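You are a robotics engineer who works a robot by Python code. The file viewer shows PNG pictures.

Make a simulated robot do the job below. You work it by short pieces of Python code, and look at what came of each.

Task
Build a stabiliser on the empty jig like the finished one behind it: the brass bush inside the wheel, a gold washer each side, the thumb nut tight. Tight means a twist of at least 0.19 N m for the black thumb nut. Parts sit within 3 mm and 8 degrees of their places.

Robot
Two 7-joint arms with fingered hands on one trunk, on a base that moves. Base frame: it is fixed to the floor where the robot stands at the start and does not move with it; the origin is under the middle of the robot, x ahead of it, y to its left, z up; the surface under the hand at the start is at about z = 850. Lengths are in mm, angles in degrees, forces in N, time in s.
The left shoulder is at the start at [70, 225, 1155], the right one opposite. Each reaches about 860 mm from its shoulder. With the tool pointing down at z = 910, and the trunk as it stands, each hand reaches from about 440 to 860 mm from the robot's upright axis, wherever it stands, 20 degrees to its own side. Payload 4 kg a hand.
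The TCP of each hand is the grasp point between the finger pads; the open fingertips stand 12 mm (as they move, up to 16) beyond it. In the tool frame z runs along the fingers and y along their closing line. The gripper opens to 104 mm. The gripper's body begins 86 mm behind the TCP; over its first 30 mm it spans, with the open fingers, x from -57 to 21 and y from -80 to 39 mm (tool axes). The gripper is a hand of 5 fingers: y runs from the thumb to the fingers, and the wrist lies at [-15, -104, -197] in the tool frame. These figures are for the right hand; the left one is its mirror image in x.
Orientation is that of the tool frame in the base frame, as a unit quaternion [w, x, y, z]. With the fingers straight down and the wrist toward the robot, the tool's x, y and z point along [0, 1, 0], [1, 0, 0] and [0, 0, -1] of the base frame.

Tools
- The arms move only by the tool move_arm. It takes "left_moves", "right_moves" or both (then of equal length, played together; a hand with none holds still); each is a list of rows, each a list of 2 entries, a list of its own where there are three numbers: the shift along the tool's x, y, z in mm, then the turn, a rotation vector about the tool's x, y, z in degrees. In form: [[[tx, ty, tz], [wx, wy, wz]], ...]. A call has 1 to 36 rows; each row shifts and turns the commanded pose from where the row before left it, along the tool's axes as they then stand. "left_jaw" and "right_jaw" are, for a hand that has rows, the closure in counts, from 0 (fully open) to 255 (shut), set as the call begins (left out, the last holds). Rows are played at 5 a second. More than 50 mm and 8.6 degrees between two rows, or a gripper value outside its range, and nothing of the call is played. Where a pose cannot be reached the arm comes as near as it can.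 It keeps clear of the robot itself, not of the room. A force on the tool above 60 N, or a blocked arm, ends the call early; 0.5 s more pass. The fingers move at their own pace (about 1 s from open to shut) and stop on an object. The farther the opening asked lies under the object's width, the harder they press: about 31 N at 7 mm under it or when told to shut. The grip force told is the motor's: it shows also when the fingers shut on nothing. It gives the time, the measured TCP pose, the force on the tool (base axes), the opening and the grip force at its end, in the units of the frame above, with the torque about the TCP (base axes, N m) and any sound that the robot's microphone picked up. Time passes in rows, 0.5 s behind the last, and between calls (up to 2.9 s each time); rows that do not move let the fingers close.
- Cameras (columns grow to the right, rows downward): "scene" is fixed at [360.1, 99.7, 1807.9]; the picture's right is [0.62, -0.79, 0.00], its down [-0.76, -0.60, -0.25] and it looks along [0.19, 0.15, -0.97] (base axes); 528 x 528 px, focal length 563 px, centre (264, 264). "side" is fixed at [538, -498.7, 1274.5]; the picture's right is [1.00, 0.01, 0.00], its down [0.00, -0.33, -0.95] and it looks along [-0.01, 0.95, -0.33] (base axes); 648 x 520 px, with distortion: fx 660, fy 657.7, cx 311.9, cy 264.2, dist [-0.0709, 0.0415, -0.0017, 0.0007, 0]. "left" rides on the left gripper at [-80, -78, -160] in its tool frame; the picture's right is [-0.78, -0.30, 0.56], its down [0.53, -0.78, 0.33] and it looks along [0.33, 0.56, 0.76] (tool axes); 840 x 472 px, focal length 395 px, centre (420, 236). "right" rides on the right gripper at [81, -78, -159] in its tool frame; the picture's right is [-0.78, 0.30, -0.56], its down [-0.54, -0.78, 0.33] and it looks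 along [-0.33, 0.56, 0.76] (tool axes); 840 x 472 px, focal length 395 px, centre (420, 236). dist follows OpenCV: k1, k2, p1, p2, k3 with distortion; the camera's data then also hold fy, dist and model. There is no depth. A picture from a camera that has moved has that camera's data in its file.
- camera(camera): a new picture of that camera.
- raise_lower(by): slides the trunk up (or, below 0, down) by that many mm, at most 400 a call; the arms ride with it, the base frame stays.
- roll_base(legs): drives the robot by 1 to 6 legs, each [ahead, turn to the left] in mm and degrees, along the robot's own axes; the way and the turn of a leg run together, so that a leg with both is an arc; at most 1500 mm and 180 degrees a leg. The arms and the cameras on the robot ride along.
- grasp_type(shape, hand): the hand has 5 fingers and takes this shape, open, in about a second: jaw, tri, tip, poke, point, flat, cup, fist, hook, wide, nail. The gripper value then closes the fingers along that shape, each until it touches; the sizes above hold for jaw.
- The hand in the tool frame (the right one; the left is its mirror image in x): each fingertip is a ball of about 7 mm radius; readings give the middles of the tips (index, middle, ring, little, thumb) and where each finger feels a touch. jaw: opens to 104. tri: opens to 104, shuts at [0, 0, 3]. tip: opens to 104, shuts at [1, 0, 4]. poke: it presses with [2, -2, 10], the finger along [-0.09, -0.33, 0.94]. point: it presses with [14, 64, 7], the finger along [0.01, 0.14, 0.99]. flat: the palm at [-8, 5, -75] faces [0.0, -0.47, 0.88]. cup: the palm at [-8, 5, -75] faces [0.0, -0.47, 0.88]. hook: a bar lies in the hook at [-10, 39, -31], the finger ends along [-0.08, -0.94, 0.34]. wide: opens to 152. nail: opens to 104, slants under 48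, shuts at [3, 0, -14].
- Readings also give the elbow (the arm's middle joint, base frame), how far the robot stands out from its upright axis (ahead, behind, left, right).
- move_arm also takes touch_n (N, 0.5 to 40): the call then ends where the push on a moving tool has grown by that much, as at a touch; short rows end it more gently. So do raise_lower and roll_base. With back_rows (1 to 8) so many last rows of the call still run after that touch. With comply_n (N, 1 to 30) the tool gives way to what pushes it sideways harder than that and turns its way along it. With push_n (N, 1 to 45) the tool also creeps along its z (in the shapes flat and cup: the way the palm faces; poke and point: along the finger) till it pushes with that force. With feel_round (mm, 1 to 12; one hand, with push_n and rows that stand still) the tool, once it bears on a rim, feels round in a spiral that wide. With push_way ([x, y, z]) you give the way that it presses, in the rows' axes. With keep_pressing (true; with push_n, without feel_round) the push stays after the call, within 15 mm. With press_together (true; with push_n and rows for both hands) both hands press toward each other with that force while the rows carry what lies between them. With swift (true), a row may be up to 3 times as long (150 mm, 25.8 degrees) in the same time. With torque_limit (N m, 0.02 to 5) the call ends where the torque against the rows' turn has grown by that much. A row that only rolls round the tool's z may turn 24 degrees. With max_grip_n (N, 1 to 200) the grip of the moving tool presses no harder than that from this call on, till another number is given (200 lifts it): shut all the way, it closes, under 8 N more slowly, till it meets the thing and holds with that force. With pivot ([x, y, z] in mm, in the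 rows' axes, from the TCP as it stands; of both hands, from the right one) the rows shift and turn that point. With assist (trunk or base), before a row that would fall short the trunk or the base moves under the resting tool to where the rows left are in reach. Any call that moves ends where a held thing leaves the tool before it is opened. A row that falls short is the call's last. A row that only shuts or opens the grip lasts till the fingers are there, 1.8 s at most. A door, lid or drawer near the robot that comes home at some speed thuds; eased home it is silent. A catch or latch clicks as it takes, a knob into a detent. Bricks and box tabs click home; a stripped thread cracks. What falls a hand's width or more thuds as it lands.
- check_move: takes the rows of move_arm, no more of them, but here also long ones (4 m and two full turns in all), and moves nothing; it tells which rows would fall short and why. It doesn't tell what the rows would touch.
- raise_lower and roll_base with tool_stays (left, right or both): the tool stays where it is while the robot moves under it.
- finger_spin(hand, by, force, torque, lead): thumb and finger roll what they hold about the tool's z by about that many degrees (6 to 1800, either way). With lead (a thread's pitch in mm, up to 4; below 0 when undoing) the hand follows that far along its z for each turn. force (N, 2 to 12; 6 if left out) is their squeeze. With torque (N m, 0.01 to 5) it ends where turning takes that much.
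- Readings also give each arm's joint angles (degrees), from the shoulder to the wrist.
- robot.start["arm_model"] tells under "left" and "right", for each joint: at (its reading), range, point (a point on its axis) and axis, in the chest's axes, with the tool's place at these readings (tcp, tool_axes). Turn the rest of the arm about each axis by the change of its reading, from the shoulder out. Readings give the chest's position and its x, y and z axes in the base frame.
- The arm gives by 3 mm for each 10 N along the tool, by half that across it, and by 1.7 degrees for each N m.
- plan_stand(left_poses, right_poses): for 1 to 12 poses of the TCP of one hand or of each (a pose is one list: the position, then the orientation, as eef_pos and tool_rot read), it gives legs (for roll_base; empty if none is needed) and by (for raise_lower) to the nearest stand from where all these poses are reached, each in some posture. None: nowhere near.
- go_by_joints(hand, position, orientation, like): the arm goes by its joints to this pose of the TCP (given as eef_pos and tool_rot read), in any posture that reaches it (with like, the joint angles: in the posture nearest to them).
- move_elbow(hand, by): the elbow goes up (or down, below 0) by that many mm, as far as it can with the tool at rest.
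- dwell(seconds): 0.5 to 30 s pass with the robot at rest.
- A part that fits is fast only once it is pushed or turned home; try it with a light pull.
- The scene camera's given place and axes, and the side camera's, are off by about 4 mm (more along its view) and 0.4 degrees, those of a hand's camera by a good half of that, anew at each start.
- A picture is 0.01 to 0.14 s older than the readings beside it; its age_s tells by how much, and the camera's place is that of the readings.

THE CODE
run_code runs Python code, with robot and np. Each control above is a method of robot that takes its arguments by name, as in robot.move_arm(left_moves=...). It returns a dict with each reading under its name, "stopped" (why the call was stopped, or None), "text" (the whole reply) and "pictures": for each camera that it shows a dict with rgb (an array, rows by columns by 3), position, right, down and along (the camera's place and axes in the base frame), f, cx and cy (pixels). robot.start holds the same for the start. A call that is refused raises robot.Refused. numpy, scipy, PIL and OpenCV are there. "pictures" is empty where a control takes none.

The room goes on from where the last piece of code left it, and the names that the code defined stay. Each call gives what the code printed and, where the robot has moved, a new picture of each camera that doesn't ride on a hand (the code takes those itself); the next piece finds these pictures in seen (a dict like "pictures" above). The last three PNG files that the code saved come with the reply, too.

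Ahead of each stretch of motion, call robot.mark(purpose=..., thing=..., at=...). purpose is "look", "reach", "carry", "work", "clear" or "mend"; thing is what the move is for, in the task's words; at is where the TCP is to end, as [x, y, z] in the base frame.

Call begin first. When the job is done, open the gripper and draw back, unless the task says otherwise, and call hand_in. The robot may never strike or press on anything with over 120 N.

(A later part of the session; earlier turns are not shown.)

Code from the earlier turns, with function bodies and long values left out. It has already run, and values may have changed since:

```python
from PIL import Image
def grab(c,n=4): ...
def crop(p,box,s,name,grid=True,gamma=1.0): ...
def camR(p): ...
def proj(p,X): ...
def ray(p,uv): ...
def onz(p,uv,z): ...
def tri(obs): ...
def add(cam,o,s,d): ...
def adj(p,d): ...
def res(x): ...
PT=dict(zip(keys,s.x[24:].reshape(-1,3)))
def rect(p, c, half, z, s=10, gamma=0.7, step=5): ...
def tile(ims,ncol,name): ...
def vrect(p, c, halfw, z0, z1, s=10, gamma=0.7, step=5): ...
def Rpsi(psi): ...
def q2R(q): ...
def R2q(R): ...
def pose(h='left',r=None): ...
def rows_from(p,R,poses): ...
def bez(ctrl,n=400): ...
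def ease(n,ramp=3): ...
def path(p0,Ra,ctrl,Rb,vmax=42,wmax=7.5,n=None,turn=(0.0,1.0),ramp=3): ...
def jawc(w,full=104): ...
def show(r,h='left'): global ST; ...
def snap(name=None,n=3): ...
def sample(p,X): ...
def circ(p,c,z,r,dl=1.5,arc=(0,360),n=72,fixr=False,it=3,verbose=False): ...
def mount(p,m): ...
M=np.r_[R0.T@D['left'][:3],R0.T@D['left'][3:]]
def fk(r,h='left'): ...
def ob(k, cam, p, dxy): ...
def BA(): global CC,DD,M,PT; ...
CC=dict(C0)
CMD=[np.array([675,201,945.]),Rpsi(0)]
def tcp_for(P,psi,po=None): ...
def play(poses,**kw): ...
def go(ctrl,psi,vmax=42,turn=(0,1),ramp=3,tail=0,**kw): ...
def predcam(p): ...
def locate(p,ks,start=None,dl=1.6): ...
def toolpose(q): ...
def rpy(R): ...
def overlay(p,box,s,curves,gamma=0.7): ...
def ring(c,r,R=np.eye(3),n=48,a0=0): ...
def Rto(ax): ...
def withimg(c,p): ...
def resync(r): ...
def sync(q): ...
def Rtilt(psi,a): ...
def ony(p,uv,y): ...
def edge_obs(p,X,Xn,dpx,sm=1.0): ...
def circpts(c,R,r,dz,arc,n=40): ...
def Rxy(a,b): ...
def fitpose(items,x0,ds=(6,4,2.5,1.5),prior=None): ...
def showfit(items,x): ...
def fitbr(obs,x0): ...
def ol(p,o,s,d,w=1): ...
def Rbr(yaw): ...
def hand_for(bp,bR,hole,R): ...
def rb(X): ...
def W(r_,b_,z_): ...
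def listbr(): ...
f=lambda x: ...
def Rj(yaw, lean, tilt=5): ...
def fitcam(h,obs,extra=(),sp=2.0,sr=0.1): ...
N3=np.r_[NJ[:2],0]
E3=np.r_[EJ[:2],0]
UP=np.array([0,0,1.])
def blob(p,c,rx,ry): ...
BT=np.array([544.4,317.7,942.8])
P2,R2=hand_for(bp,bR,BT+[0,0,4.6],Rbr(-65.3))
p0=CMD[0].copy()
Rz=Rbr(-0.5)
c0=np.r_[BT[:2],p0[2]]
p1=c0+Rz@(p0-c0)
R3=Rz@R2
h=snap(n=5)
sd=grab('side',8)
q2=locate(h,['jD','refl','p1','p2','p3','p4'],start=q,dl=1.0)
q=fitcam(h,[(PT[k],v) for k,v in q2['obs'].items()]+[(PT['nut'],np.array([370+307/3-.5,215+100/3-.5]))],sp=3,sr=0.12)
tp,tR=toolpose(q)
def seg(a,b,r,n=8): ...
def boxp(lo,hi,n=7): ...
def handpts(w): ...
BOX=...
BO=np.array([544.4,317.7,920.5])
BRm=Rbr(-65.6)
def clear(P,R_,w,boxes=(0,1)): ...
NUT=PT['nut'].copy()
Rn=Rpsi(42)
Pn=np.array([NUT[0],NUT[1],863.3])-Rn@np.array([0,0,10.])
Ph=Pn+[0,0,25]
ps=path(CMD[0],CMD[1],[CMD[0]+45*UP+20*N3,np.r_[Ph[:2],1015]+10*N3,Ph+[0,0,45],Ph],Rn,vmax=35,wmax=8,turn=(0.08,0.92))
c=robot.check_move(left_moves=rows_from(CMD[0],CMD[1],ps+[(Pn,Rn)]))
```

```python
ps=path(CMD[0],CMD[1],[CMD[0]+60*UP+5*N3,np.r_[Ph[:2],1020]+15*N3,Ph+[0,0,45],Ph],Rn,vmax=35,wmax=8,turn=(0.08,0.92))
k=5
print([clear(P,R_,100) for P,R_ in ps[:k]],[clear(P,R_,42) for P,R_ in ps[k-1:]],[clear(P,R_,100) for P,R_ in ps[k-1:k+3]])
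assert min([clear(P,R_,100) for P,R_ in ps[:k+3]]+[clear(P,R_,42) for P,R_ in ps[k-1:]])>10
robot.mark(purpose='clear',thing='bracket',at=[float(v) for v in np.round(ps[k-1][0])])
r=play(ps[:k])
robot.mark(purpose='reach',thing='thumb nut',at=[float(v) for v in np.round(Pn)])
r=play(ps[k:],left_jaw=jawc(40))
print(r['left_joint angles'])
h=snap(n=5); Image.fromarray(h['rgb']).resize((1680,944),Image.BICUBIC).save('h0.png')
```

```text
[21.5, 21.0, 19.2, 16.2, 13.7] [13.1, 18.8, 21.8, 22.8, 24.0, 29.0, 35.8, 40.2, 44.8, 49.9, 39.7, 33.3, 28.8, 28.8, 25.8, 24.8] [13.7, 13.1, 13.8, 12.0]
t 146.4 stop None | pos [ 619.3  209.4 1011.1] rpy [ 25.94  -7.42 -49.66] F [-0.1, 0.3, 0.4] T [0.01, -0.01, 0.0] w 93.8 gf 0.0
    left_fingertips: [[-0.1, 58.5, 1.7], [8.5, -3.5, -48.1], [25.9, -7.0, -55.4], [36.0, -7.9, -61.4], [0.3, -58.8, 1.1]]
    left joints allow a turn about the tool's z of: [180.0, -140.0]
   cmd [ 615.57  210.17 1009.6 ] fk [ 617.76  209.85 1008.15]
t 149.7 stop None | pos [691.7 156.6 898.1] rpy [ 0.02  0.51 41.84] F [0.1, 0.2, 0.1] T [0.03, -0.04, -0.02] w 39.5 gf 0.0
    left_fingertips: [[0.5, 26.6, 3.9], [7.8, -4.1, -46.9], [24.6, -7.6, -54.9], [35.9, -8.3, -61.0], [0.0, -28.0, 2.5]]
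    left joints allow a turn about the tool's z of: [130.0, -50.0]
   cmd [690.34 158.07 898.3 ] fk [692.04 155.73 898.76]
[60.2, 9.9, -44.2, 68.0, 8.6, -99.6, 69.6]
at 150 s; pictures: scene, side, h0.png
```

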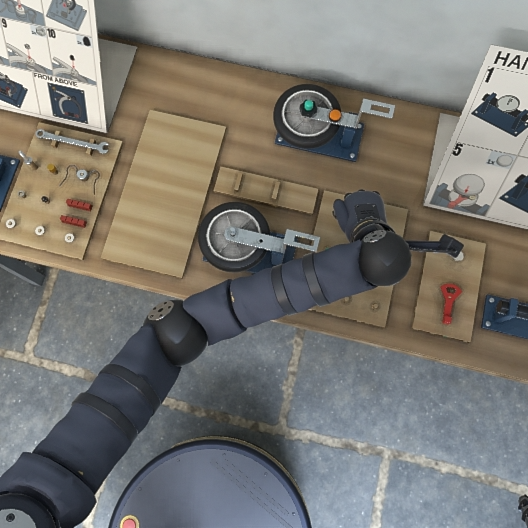

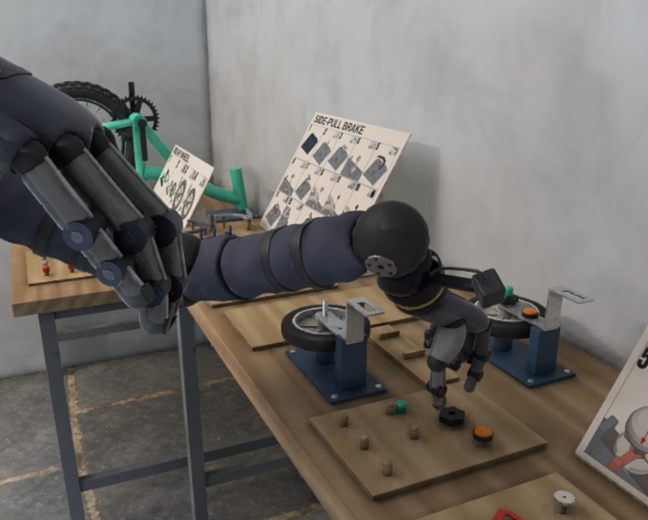

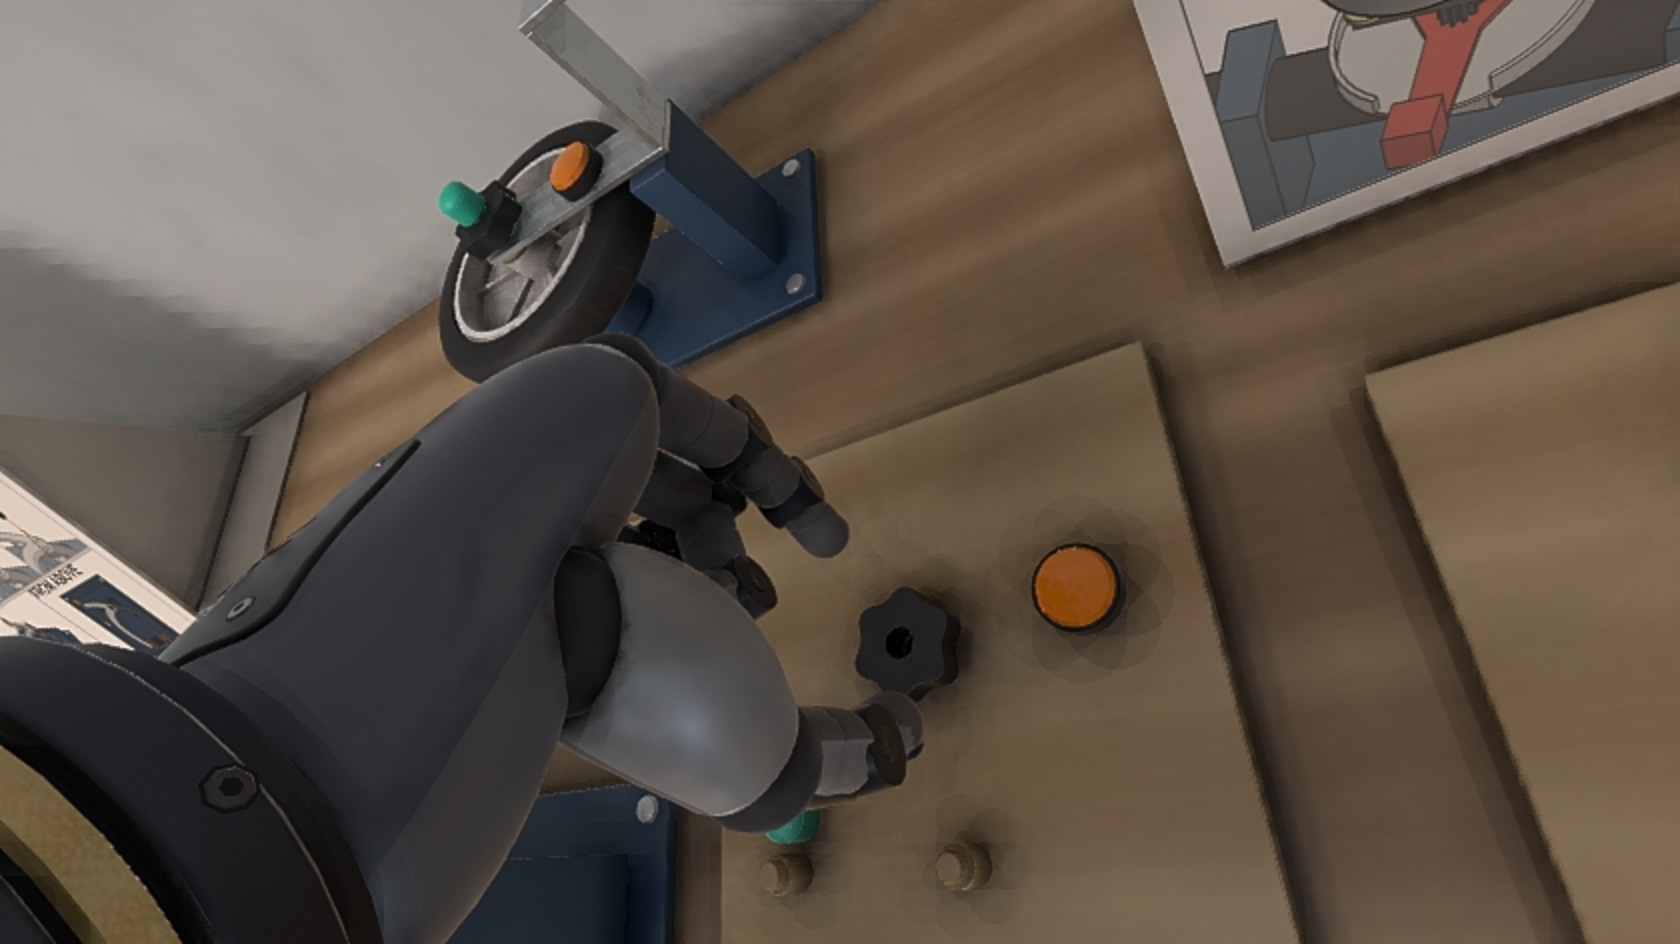

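```python
q=locate(h,['refl','p3','p4','mD','mC','jC'],start=adj(mount(h,M),np.array([-1,0.5,0,0,0,0])))
tp,tR=toolpose(q); print(tp,rpy(tR),CMD[0])
c,rr,e=circ(q,NUT,NUT[2],4.0,1.5); print('nut hole',c,rr,e)
crop(h,(205,55,345,150),8,'h1.png',gamma=0.6)
th=np.radians(np.arange(0,360,5)); 
im=overlay(q,(410,280,500,370),11,[(np.stack([c[0]+15*np.cos(th),c[1]+15*np.sin(th),np.full(len(th),NUT[2])],1),'red'),(np.array([c+[20*np.cos(np.radians(42)),20*np.sin(np.radians(42)),0],c-[20*np.cos(np.radians(42)),20*np.sin(np.radians(42)),0]]),'yellow')],gamma=0.5); im.save('h2.png')
```

```text
refl [-2.22 -0.32] 0.12;   p3 [ 0.1  -0.51] 0.06;   p4 [-2.25  0.39] 0.08;mD fail
mC fail
   jC [-0.21 -0.66] 0.12;
  d [ 0.57  0.18  1.49 -0.01 -0.01  0.03] res 2.6310703376117885 tcp [691.45 157.31 901.18] cmd [690.34 158.07 898.3 ]
[691.36 156.63 900.67] [-0.05  0.29 41.79] [690.34 158.07 898.3 ]
nut hole [689.7  158.32 867.34] 4.328347998784168 0.07791687844733905
at 150 s; pictures: h1.png, h2.png
```

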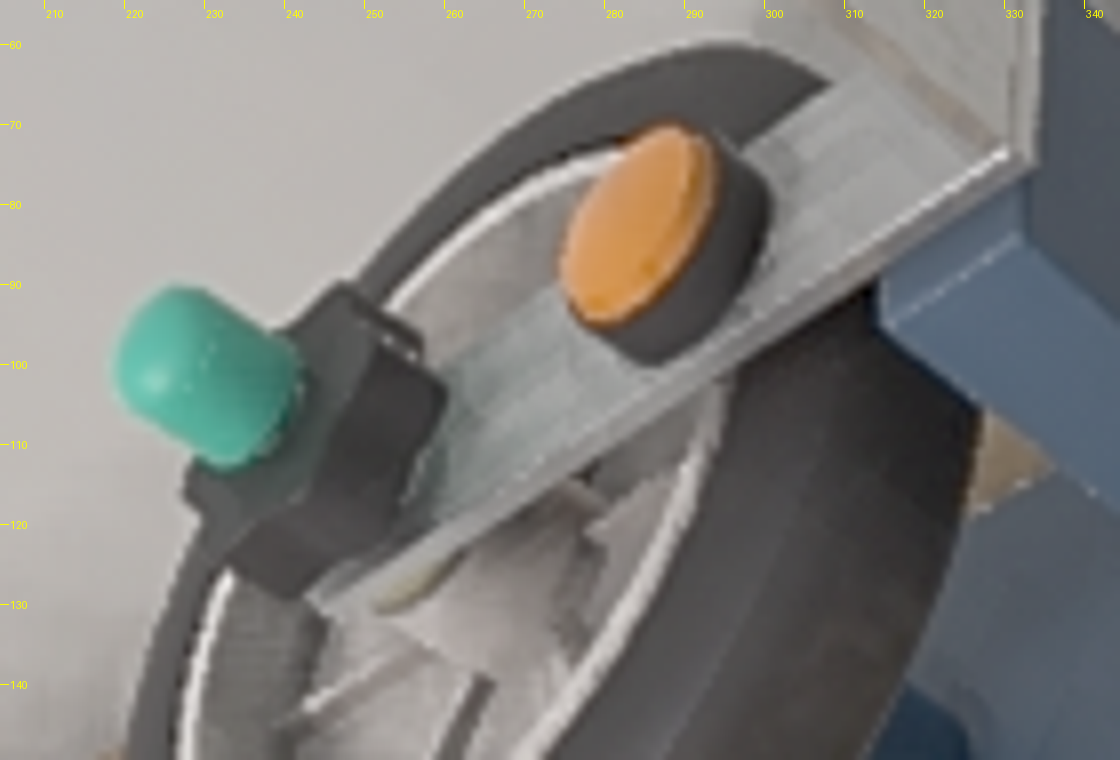

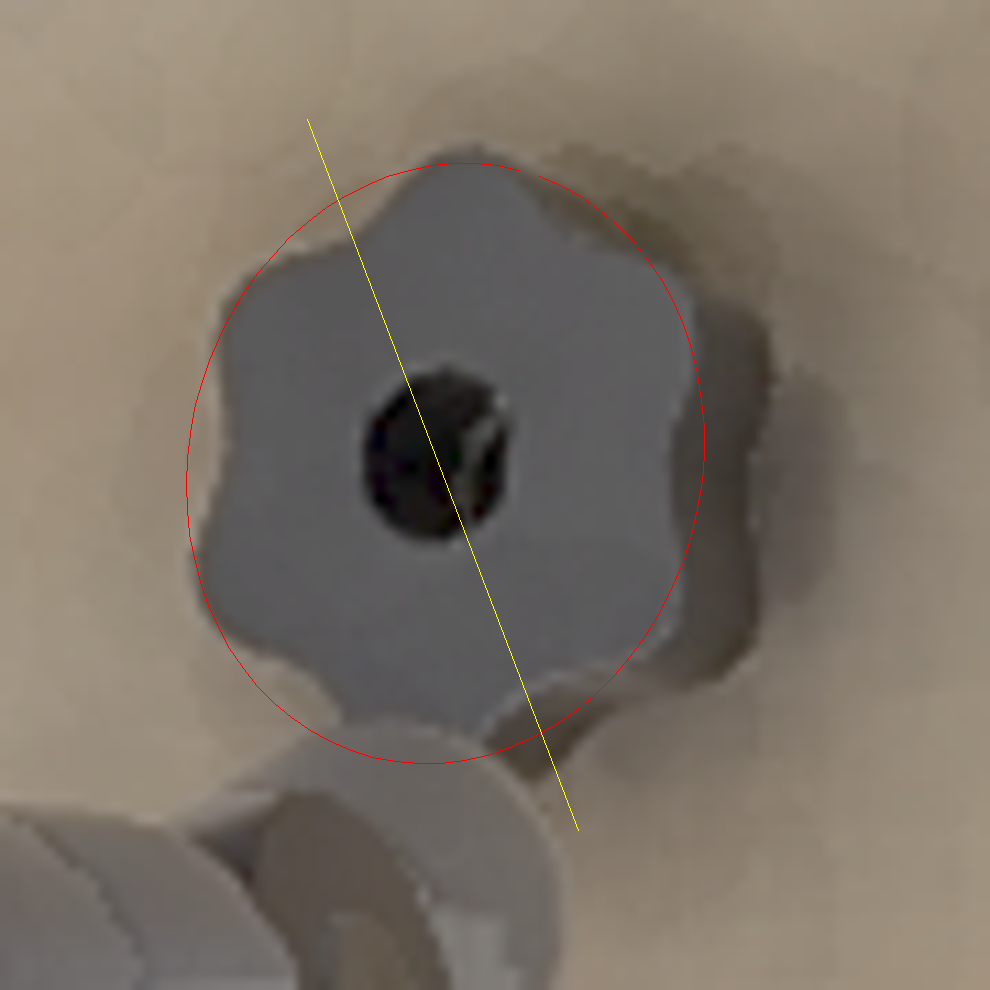

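```python
unut=np.array([410+436/11,280+455/11])
q=fitcam(h,[(PT['refl'],np.array([538,293.2])),(PT['jC'],np.array([323.5,404])),(PT['mD'],np.array([397.5,142])),(PT['mC'],np.array([395.5,83.5])),(PT['nut'],unut)],sp=3)
q2=locate(h,['refl','p3','p4','mD','mC','jC'],start=q,dl=0.9); print({k:np.round(v,1) for k,v in q2['obs'].items()})
q=fitcam(h,[(PT[k],v) for k,v in q2['obs'].items()]+[(PT['nut'],unut)],sp=3,sr=0.12)
tp,tR=toolpose(q); print(tp,rpy(tR),CMD[0])
cN=onz(q,unut,NUT[2]); print('nut',cN)
sd=grab('side',6)
o=np.array([205,55])
for nm,uh,us in [('foot corner',(1036,168),(510+560/16,300+505/16)),('rest top corner',(885,332),(510+325/16,300+440/16)),('refl top',(635,222),(480+800/16,275+572/16)),('cap top',(165,345),(480+450/16,275+205/16))]:
    X=tri([(q,o+np.array(uh)/8),(CC['side'],np.array(us)-[0.4,0])]); print(nm,X,rb(X)-rb(PT['mcap']),proj(q,X)-(o+np.array(uh)/8))
```

```text
d [ 1.33  0.7   0.75 -0.04  0.11 -0.04] res [-1.  -0.3 -0.5  0.6  0.6 -0.2  0.6  0.1  0.3 -0. ]
   refl [-0.12 -0.03] 0.09;   p3 [-0.71  0.62] 0.08;   p4 [-0.46  1.04] 0.08;mD fail
mC fail
   jC [-0.14  0.35] 0.07;
  d [ 1.34  0.53 -0.21  0.03 -0.02  0.09] res 0.6716923049494312 tcp [692.22 157.66 899.48] cmd [690.34 158.07 898.3 ]
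{'refl': array([537. , 293.2]), 'p3': array([474.2, 434.3]), 'p4': array([384. , 438.4]), 'jC': array([322.6, 404.6])}
d [ 1.34  0.58 -0.24  0.04 -0.02  0.11] res [-0.2 -0.   0.6 -0.3  0.5  0.3 -0.6 -0.  -0.3  0.1]
[692.01 157.18 899.04] [-0.02  0.25 41.86] [690.34 158.07 898.3 ]
nut [690.41 157.92 867.34]
foot corner [828.93 274.63 916.37] [ 87.37  -8.68 -29.1 ] [0.04 0.07]
rest top corner [813.92 288.21 916.03] [ 68.78 -16.68 -29.44] [0.09 0.19]
refl top [818.75 311.36 929.9 ] [ 49.74  -2.66 -15.56] [-0.09 -0.09]
cap top [799.25 354.46 946.17] [ 2.44 -2.45  0.7 ] [-0.2  -0.03]
at 150 s; pictures: none, as the robot has not moved
```

```python
CMD[0],CMD[1]=tp.copy(),tR.copy()
PTIP=np.array([0.25,-0.2,7.3])
Pn=np.array([cN[0],cN[1],863.3])-Rn@PTIP
r=play(path(CMD[0],CMD[1],[np.r_[Pn[:2],CMD[0][2]-12],Pn],Rn,vmax=10))
r=play([(Pn,Rn)]*5,left_jaw=255,max_grip_n=7)
h=snap(n=5); crop(h,(370,240,500,380),8,'h.png',gamma=0.55)
sd=grab('side',6); crop(sd,(420,375,500,445),12,'sd.png',gamma=0.6)
```

```text
t 151.5 stop None | pos [692.1 157.3 870.6] rpy [-0.06 -0.15 42.35] F [-0.3, 0.2, 0.1] T [-0.04, -0.01, 0.0] w 39.5 gf 0.1
    left_fingertips: [[0.5, 26.6, 3.9], [7.8, -4.1, -46.9], [24.6, -7.6, -54.9], [35.9, -8.3, -61.0], [0.0, -28.0, 2.5]]
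    left joints allow a turn about the tool's z of: [130.0, -50.0]
   cmd [690.73 157.87 870.6 ] fk [691.32 156.52 869.98]
t 153.3 stop None | pos [693.  157.8 870.3] rpy [-0.06 -0.15 42.35] F [-0.6, 0.7, 0.0] T [-0.03, 0.0, -0.02] w 28.0 gf 3.4
    left_mean force: [0.02, -0.14, 0.28]
    left_fingertips: [[0.2, 19.6, 3.9], [8.1, -3.3, -54.7], [25.4, -5.9, -61.8], [36.2, -6.5, -68.1], [-0.1, -23.3, 2.6]]
    left_touch: [[0.9, 14.9, 3.5], -, -, -, [1.5, -16.0, 3.1]]
    left joints allow a turn about the tool's z of: [130.0, -50.0]
   cmd [690.73 157.87 870.6 ] fk [691.11 156.52 870.44]
at 153 s; pictures: scene, side, h.png, sd.png
```

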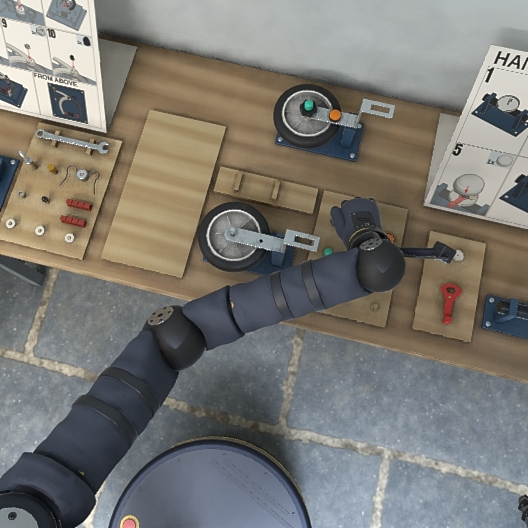

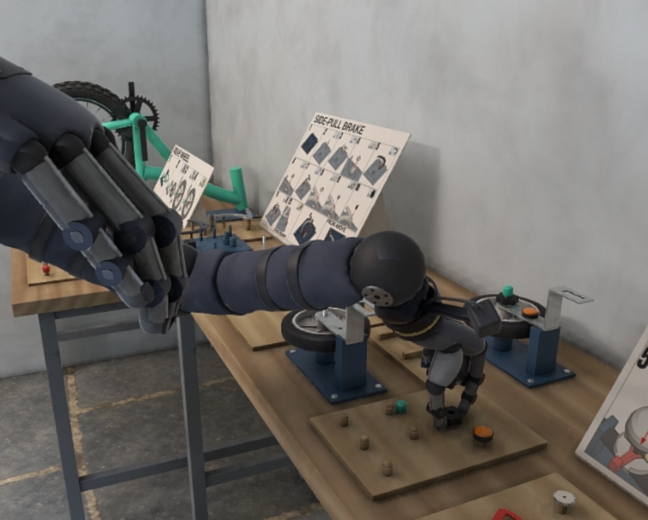

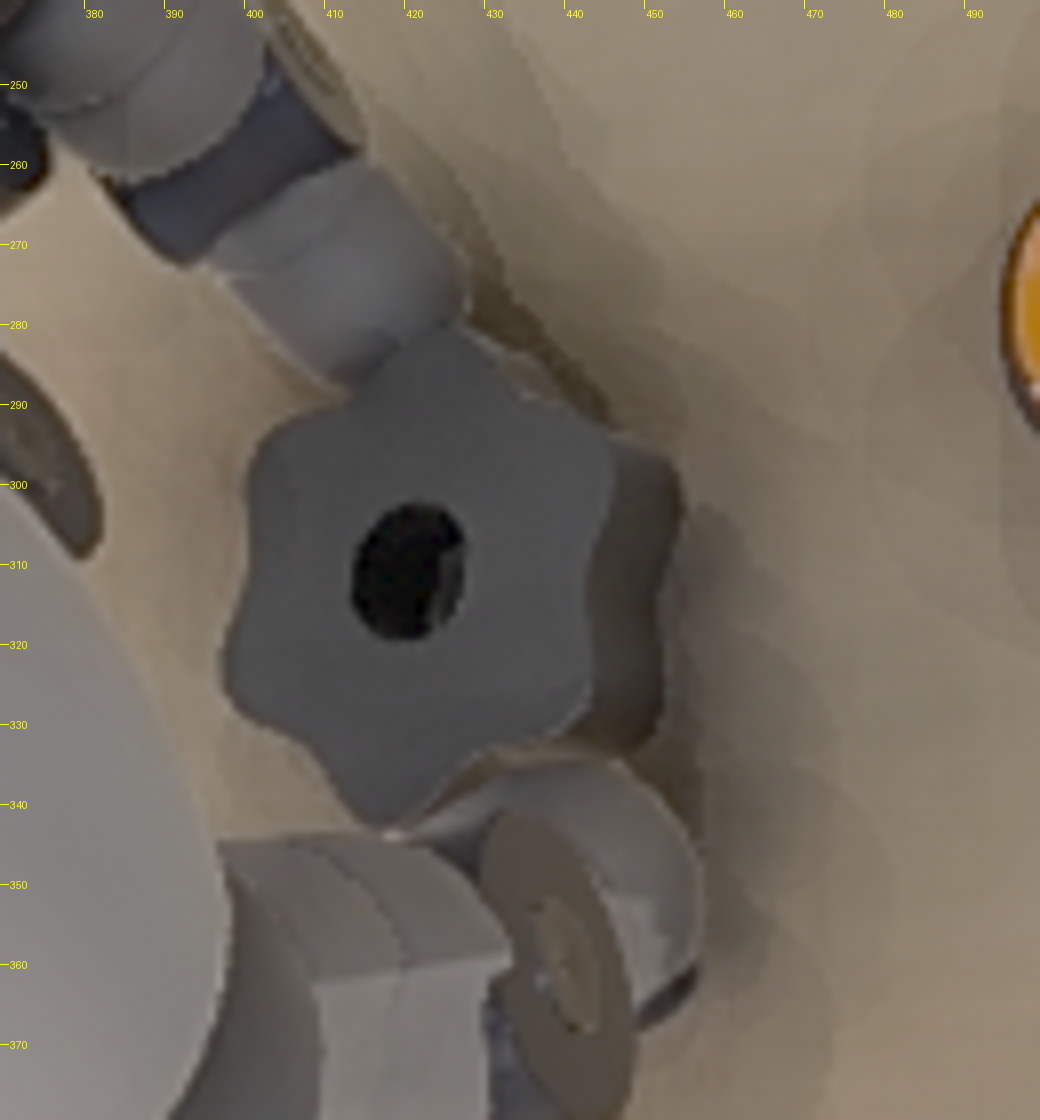

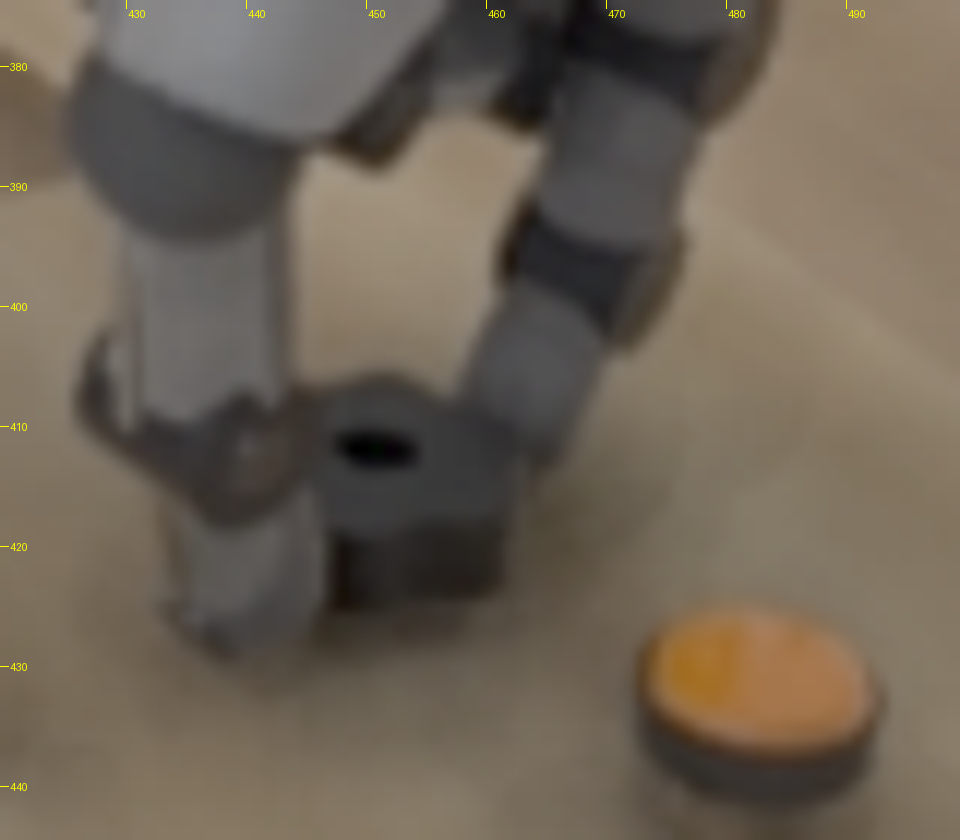

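```python
Rk=Rpsi(24.6)
PNUT=np.array([0.2,-1.3,3.3])   # nut top centre in my tool frame, first guess
Pk=BT+[0,0,11.5]-Rk@PNUT; Ph=Pk+[0,0,26]
robot.mark(purpose='carry',thing='thumb nut',at=[float(v) for v in np.round(Pk)])
ps=path(CMD[0],CMD[1],[CMD[0]+[0,0,60],CMD[0]+[0,0,150]+20*N3,np.r_[Ph[:2],1030]+50*N3+20*E3,Ph+[0,0,30],Ph],Rk,vmax=36,wmax=4,turn=(0.1,0.9),ramp=4)
print(len(ps),[clear(P,R_,30) for P,R_ in ps],[np.round(P-CMD[0],1) for P,_ in ps[:3]])
assert min(clear(P,R_,30) for P,R_ in ps)>15
c=robot.check_move(left_moves=rows_from(CMD[0],CMD[1],ps+[(Pk-[0,0,23],Rk)])); print(c['text'])
assert 'every row' in c['text']
r=play(ps)
print(r['left_joint angles'])
h=snap(n=6); Image.fromarray(h['rgb']).resize((1680,944),Image.BICUBIC).save('h0.png'); crop(h,(370,250,520,380),7,'h.png',gamma=0.55)
sd=grab('side',8); crop(sd,(290,255,370,330),13,'sd.png',gamma=0.6)
```

```text
14 [23.9, 23.8, 29.6, 32.5, 52.8, 48.0, 40.8, 39.9, 38.7, 53.7, 71.3, 77.4, 78.1, 78.2] [array([0. , 0. , 5.3]), array([ 0.3,  0.2, 19.5]), array([ 1.2,  1.1, 42.5])]
every row is in reach
left fingertips at the last pose, as now bent (base frame): [[564.0, 325.0, 930.0], [539.0, 322.0, 989.0], [530.0, 337.0, 996.0], [524.0, 347.0, 1002.0], [525.0, 307.0, 931.0]]
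t 156.6 stop None | pos [545.1 317.9 982.8] rpy [-0.35 -0.09 24.75] F [-0.2, 0.2, 0.0] T [-0.01, -0.04, 0.03] w 30.4 gf 3.4
    left_fingertips: [[-0.5, 21.1, 3.7], [7.6, -2.8, -55.4], [25.4, -5.9, -61.8], [36.5, -7.1, -66.8], [-0.3, -21.9, 1.9]]
    left_touch: [[1.2, 16.3, 4.4], -, -, -, [1.0, -16.3, 2.8]]
    left joints allow a turn about the tool's z of: [220.0, -120.0]
   cmd [545.67 318.06 983.6 ] fk [545.14 315.78 982.35]
[47.7, 48.8, -29.9, 114.8, 37.3, -105.3, 56.2]
at 157 s; pictures: scene, side, h0.png, h.png, sd.png
```

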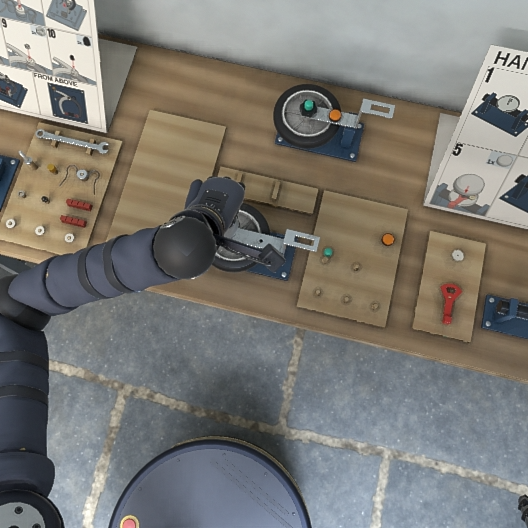

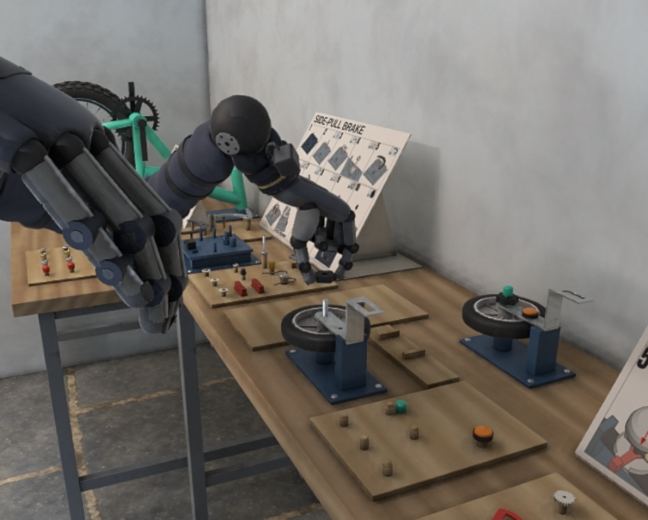

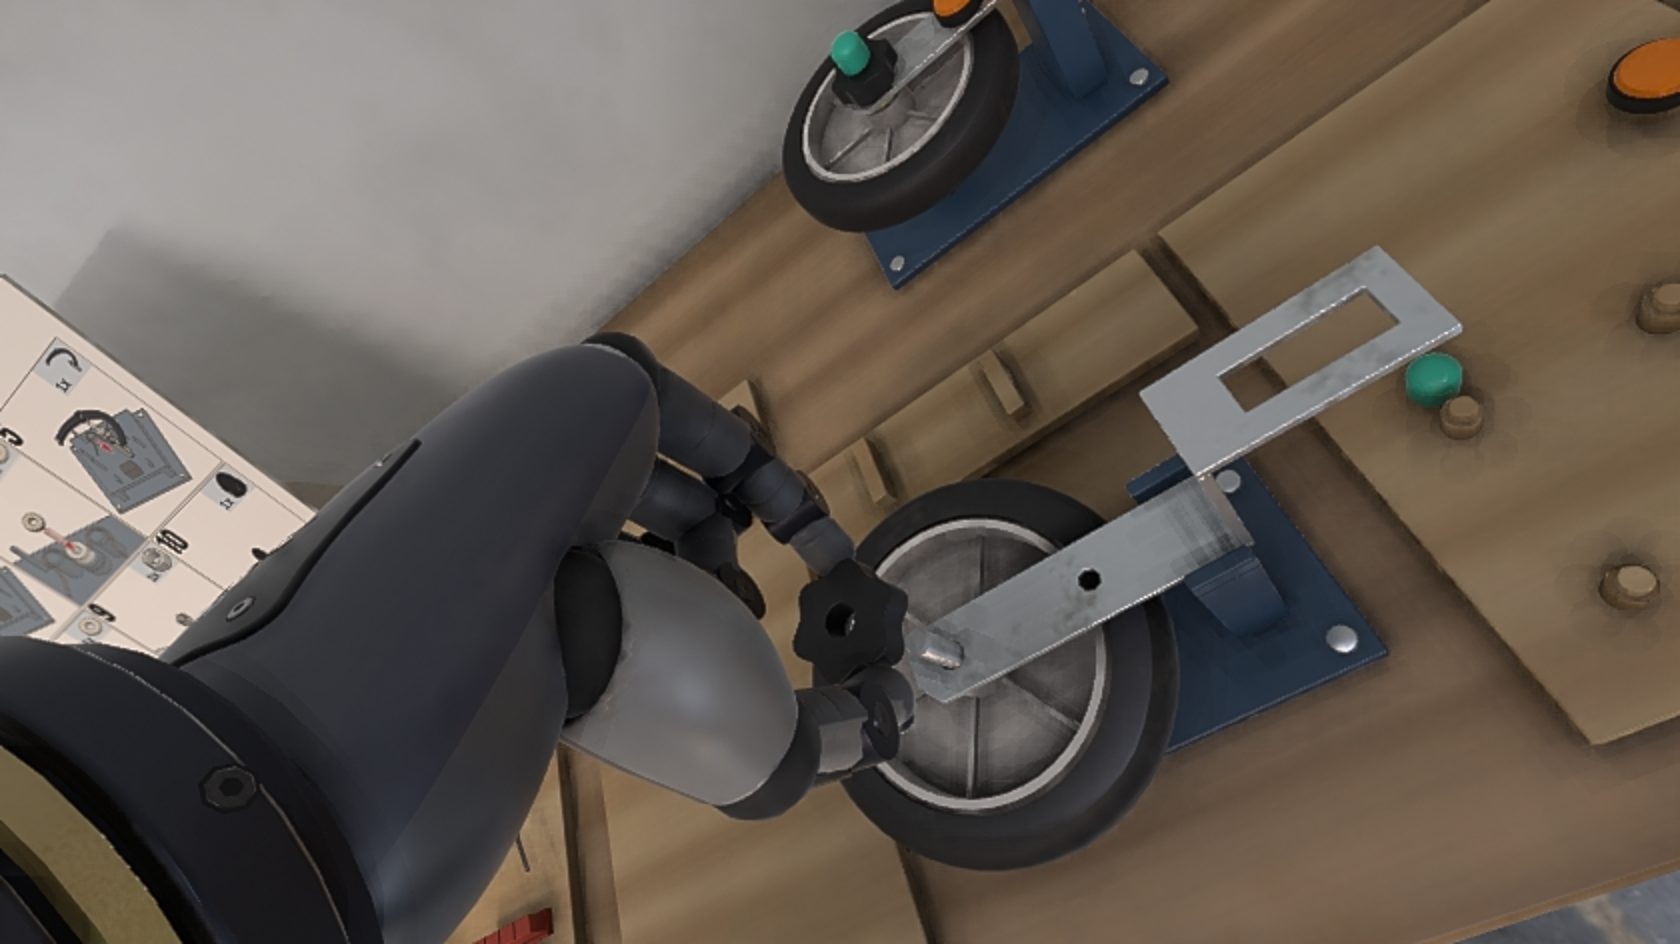

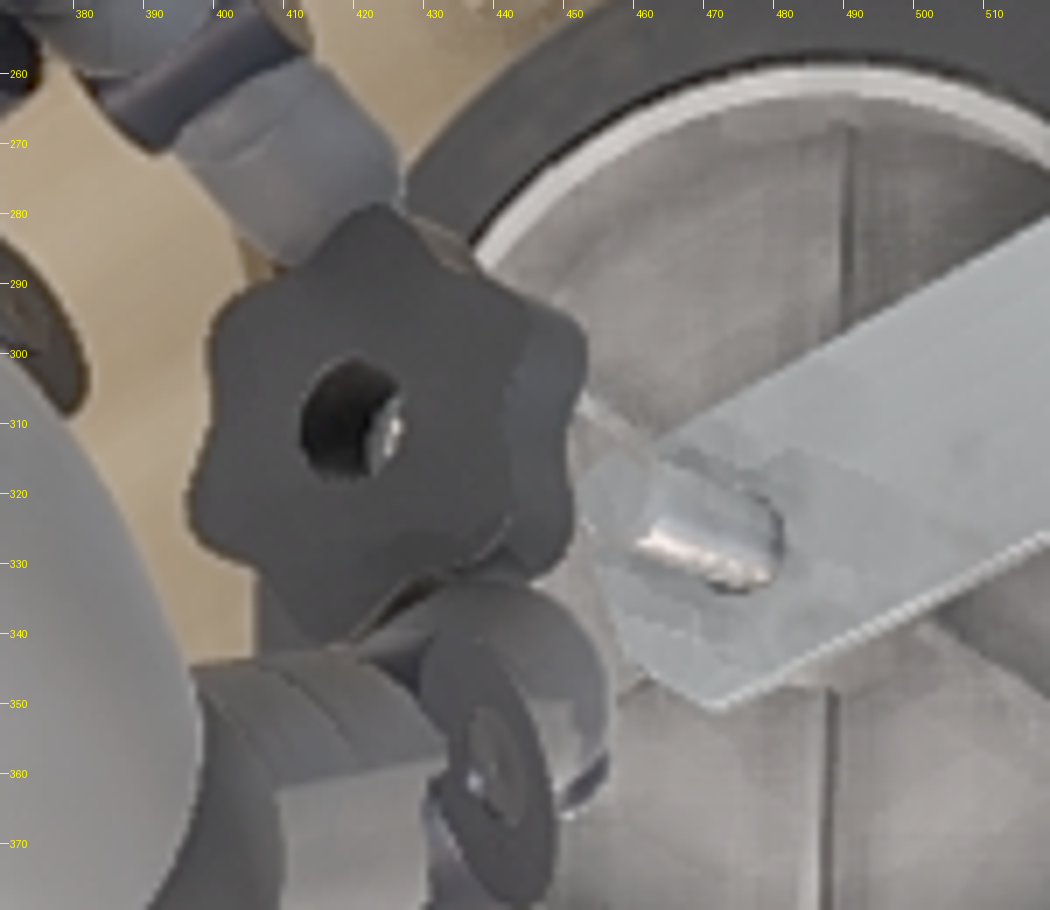

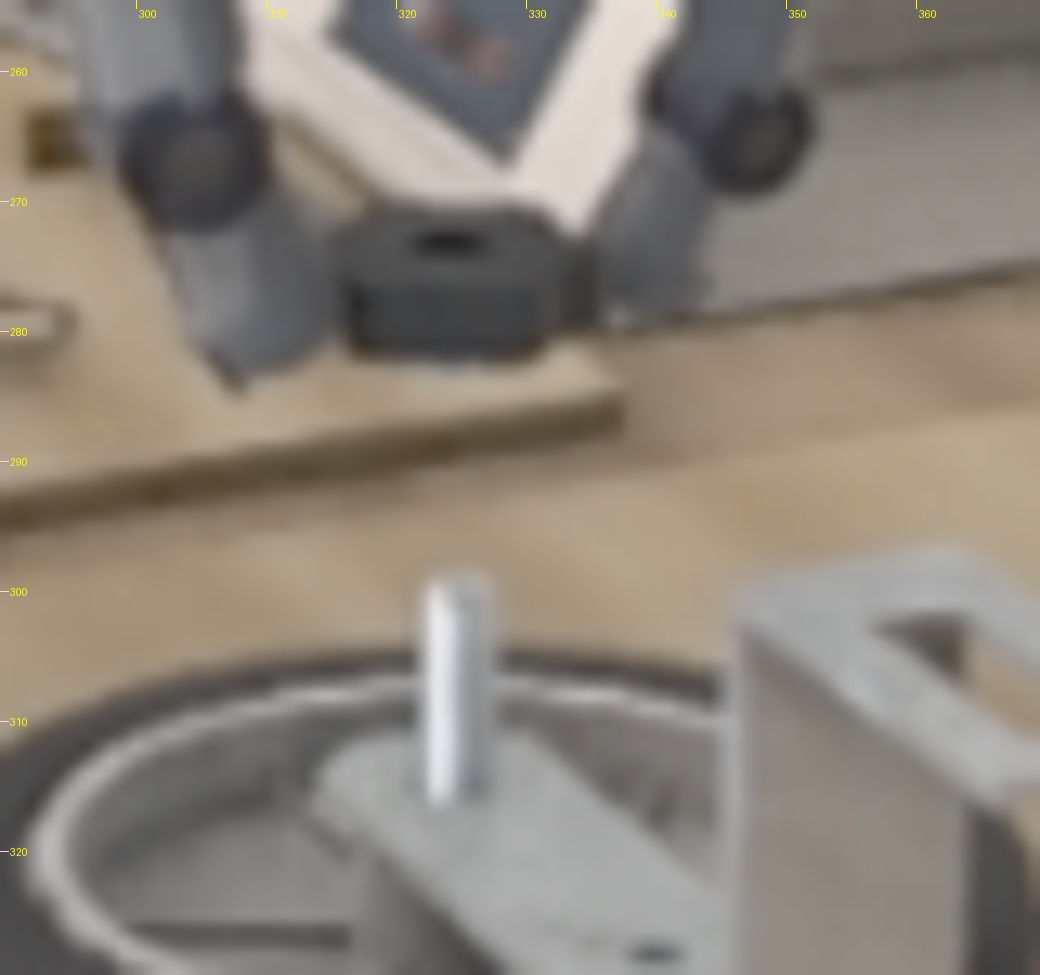

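```python
q=fitcam(h,[(PT['jD'],np.array([1342,638])/2),(PT['jC'],np.array([1229,481])/2),(PT['mD'],np.array([1139,76])/2),(PT['mB'],np.array([897,263])/2),(PT['p4'],np.array([1464,409])/2),(PT['p1'],np.array([1637,581])/2)],sp=3,sr=0.12)
tp,tR=toolpose(q); print(tp,rpy(tR),CMD[0])
SC=CC['side']
nt=tri([(q,np.array([420.1,309.9])),(SC,np.array([324.5-.4,273.7]))]); print('nut top',nt,tR.T@(nt-tp),proj(SC,nt))
b1=tri([(q,np.array([462.6,323.3])),(SC,np.array([325.4-.4,299.6]))]); print('bolt top',b1,proj(SC,b1),proj(q,BT))
b0=tri([(q,np.array([370+742/7,250+542/7])),(SC,np.array([290+458/13-.4,255+790/13]))]); print('bolt at bracket',b0)
sh=onz(q,np.array([1089,579])/2,920.5); print('small hole',sh,np.linalg.norm(sh-b0))
# nut outline: lobes top & bottom
th=np.radians(np.arange(0,361,5))
def lobes(c,Rn_,ph,z): 
    rr=14.1+1.3*np.cos(6*(th-np.radians(ph))); return c+(np.stack([rr*np.cos(th),rr*np.sin(th),np.full(len(th),z)],1))@Rn_.T
I3=np.eye(3)
tile_=[overlay(q,(385,268,485,358),10,[(lobes(nt,I3,-5,0),'red'),(lobes(nt,I3,-5,-8),'yellow'),(ring(b1,3.2),'cyan'),(ring(b0,4),'cyan')] if False else [(lobes(nt,I3,-5,0),'red'),(lobes(nt,I3,-5,-8),'yellow'),(b1+np.stack([3.2*np.cos(th),3.2*np.sin(th),0*th],1),'cyan'),(b0+np.stack([4*np.cos(th),4*np.sin(th),0*th],1),'cyan')],gamma=0.5)]
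tile_[0].save('h.png')
overlay(withimg(SC,sd),(305,262,345,292),24,[(lobes(nt+[0.5,0,0],I3,-5,0),'red'),(lobes(nt+[0.5,0,0],I3,-5,-8),'yellow')],gamma=0.5).save('sd.png')
```

```text
d [-0.12  0.03 -1.55 -0.02  0.08  0.02] res [ 0.   0.6 -0.5 -0.1  0.2  0.3 -0.   0.1  0.4 -0.2 -0.1 -0.3]
[544.75 317.31 981.83] [-0.32 -0.06 24.66] [545.67 318.06 983.6 ]
nut top [543.94 318.39 979.53] [ 1.33 -0.29  2.29] [324.29 273.68]
bolt top [544.26 313.69 944.19] [324.39 299.79] [457.21 322.23]
bolt at bracket [545.16 317.51 919.3 ]
small hole [564.8  274.15 920.5 ] 47.61246592168736
at 157 s; pictures: h.png, sd.png
```

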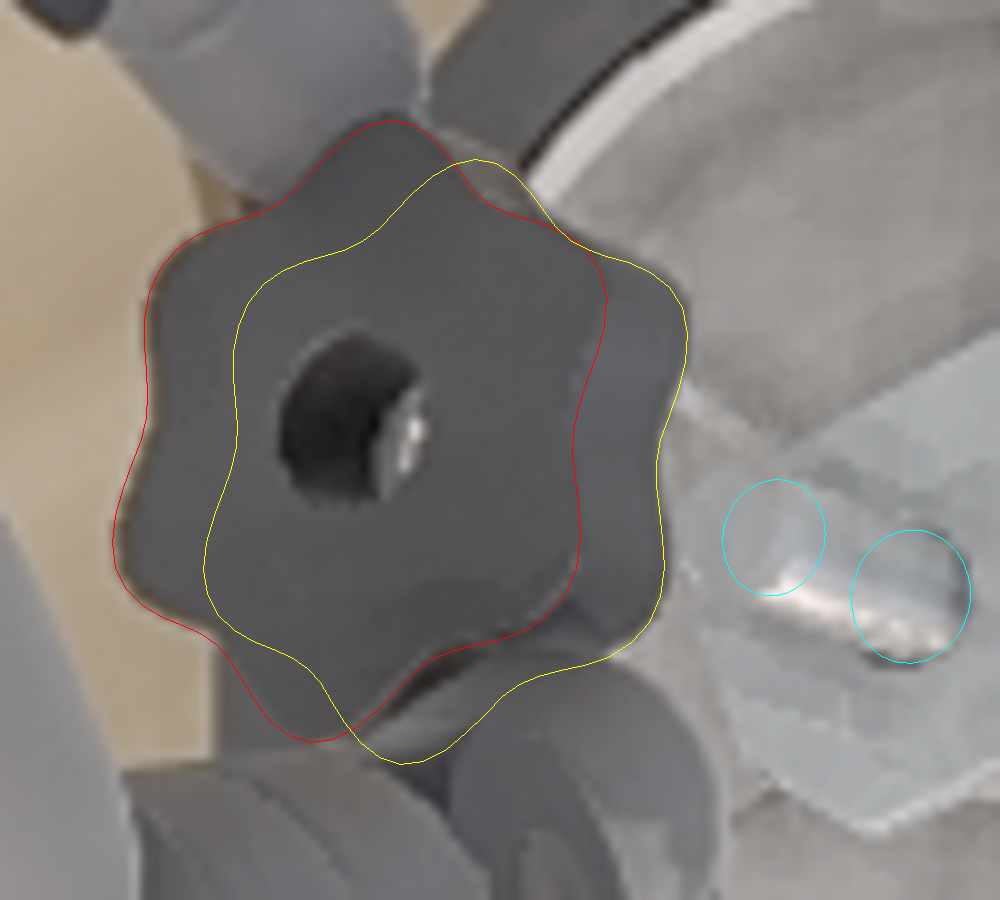

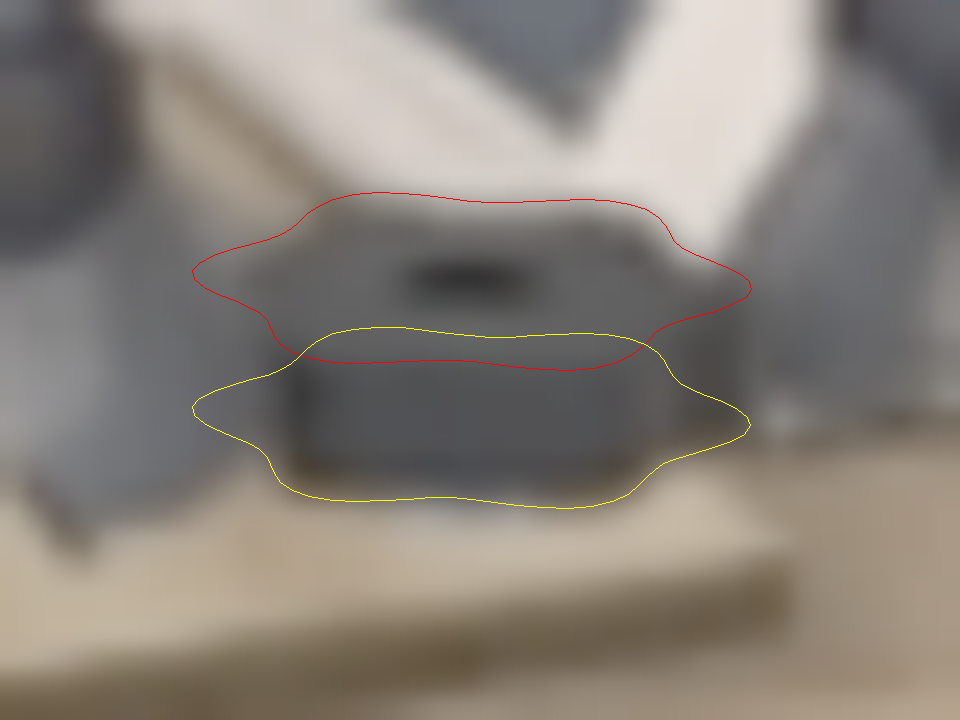

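```python
CMD[0]=tp.copy(); CMD[1]=tR.copy(); PNUT=tR.T@(nt-tp)
BT=np.array([544.9,317.6,943.0])
Pk=BT+[0,0,11.5+2.0]-Rk@PNUT; print(Pk-CMD[0])
r=play(path(CMD[0],CMD[1],[np.r_[Pk[:2],CMD[0][2]-10],Pk],Rk,vmax=9))
h=snap(n=6); crop(h,(370,250,520,380),7,'h.png',gamma=0.55)
sd=grab('side',8); crop(sd,(295,270,355,325),18,'sd.png',gamma=0.6)
```

```text
[  0.97  -0.81 -23.04]
t 157.8 stop None | pos [547.9 316.6 960.3] rpy [ 0.39  0.25 24.75] F [0.1, -0.3, 1.0] T [0.04, 0.0, -0.02] w 29.3 gf 3.0
    left_fingertips: [[-0.5, 21.1, 3.7], [7.8, -4.6, -54.4], [25.4, -5.9, -61.8], [36.5, -7.1, -66.8], [-0.3, -21.9, 1.9]]
    left_touch: [[1.1, 16.7, 3.7], -, -, -, [1.3, -16.0, 2.6]]
    left joints allow a turn about the tool's z of: [220.0, -110.0]
   cmd [545.72 316.51 958.79] fk [547.26 316.17 958.95]
at 158 s; pictures: scene, side, h.png, sd.png
```

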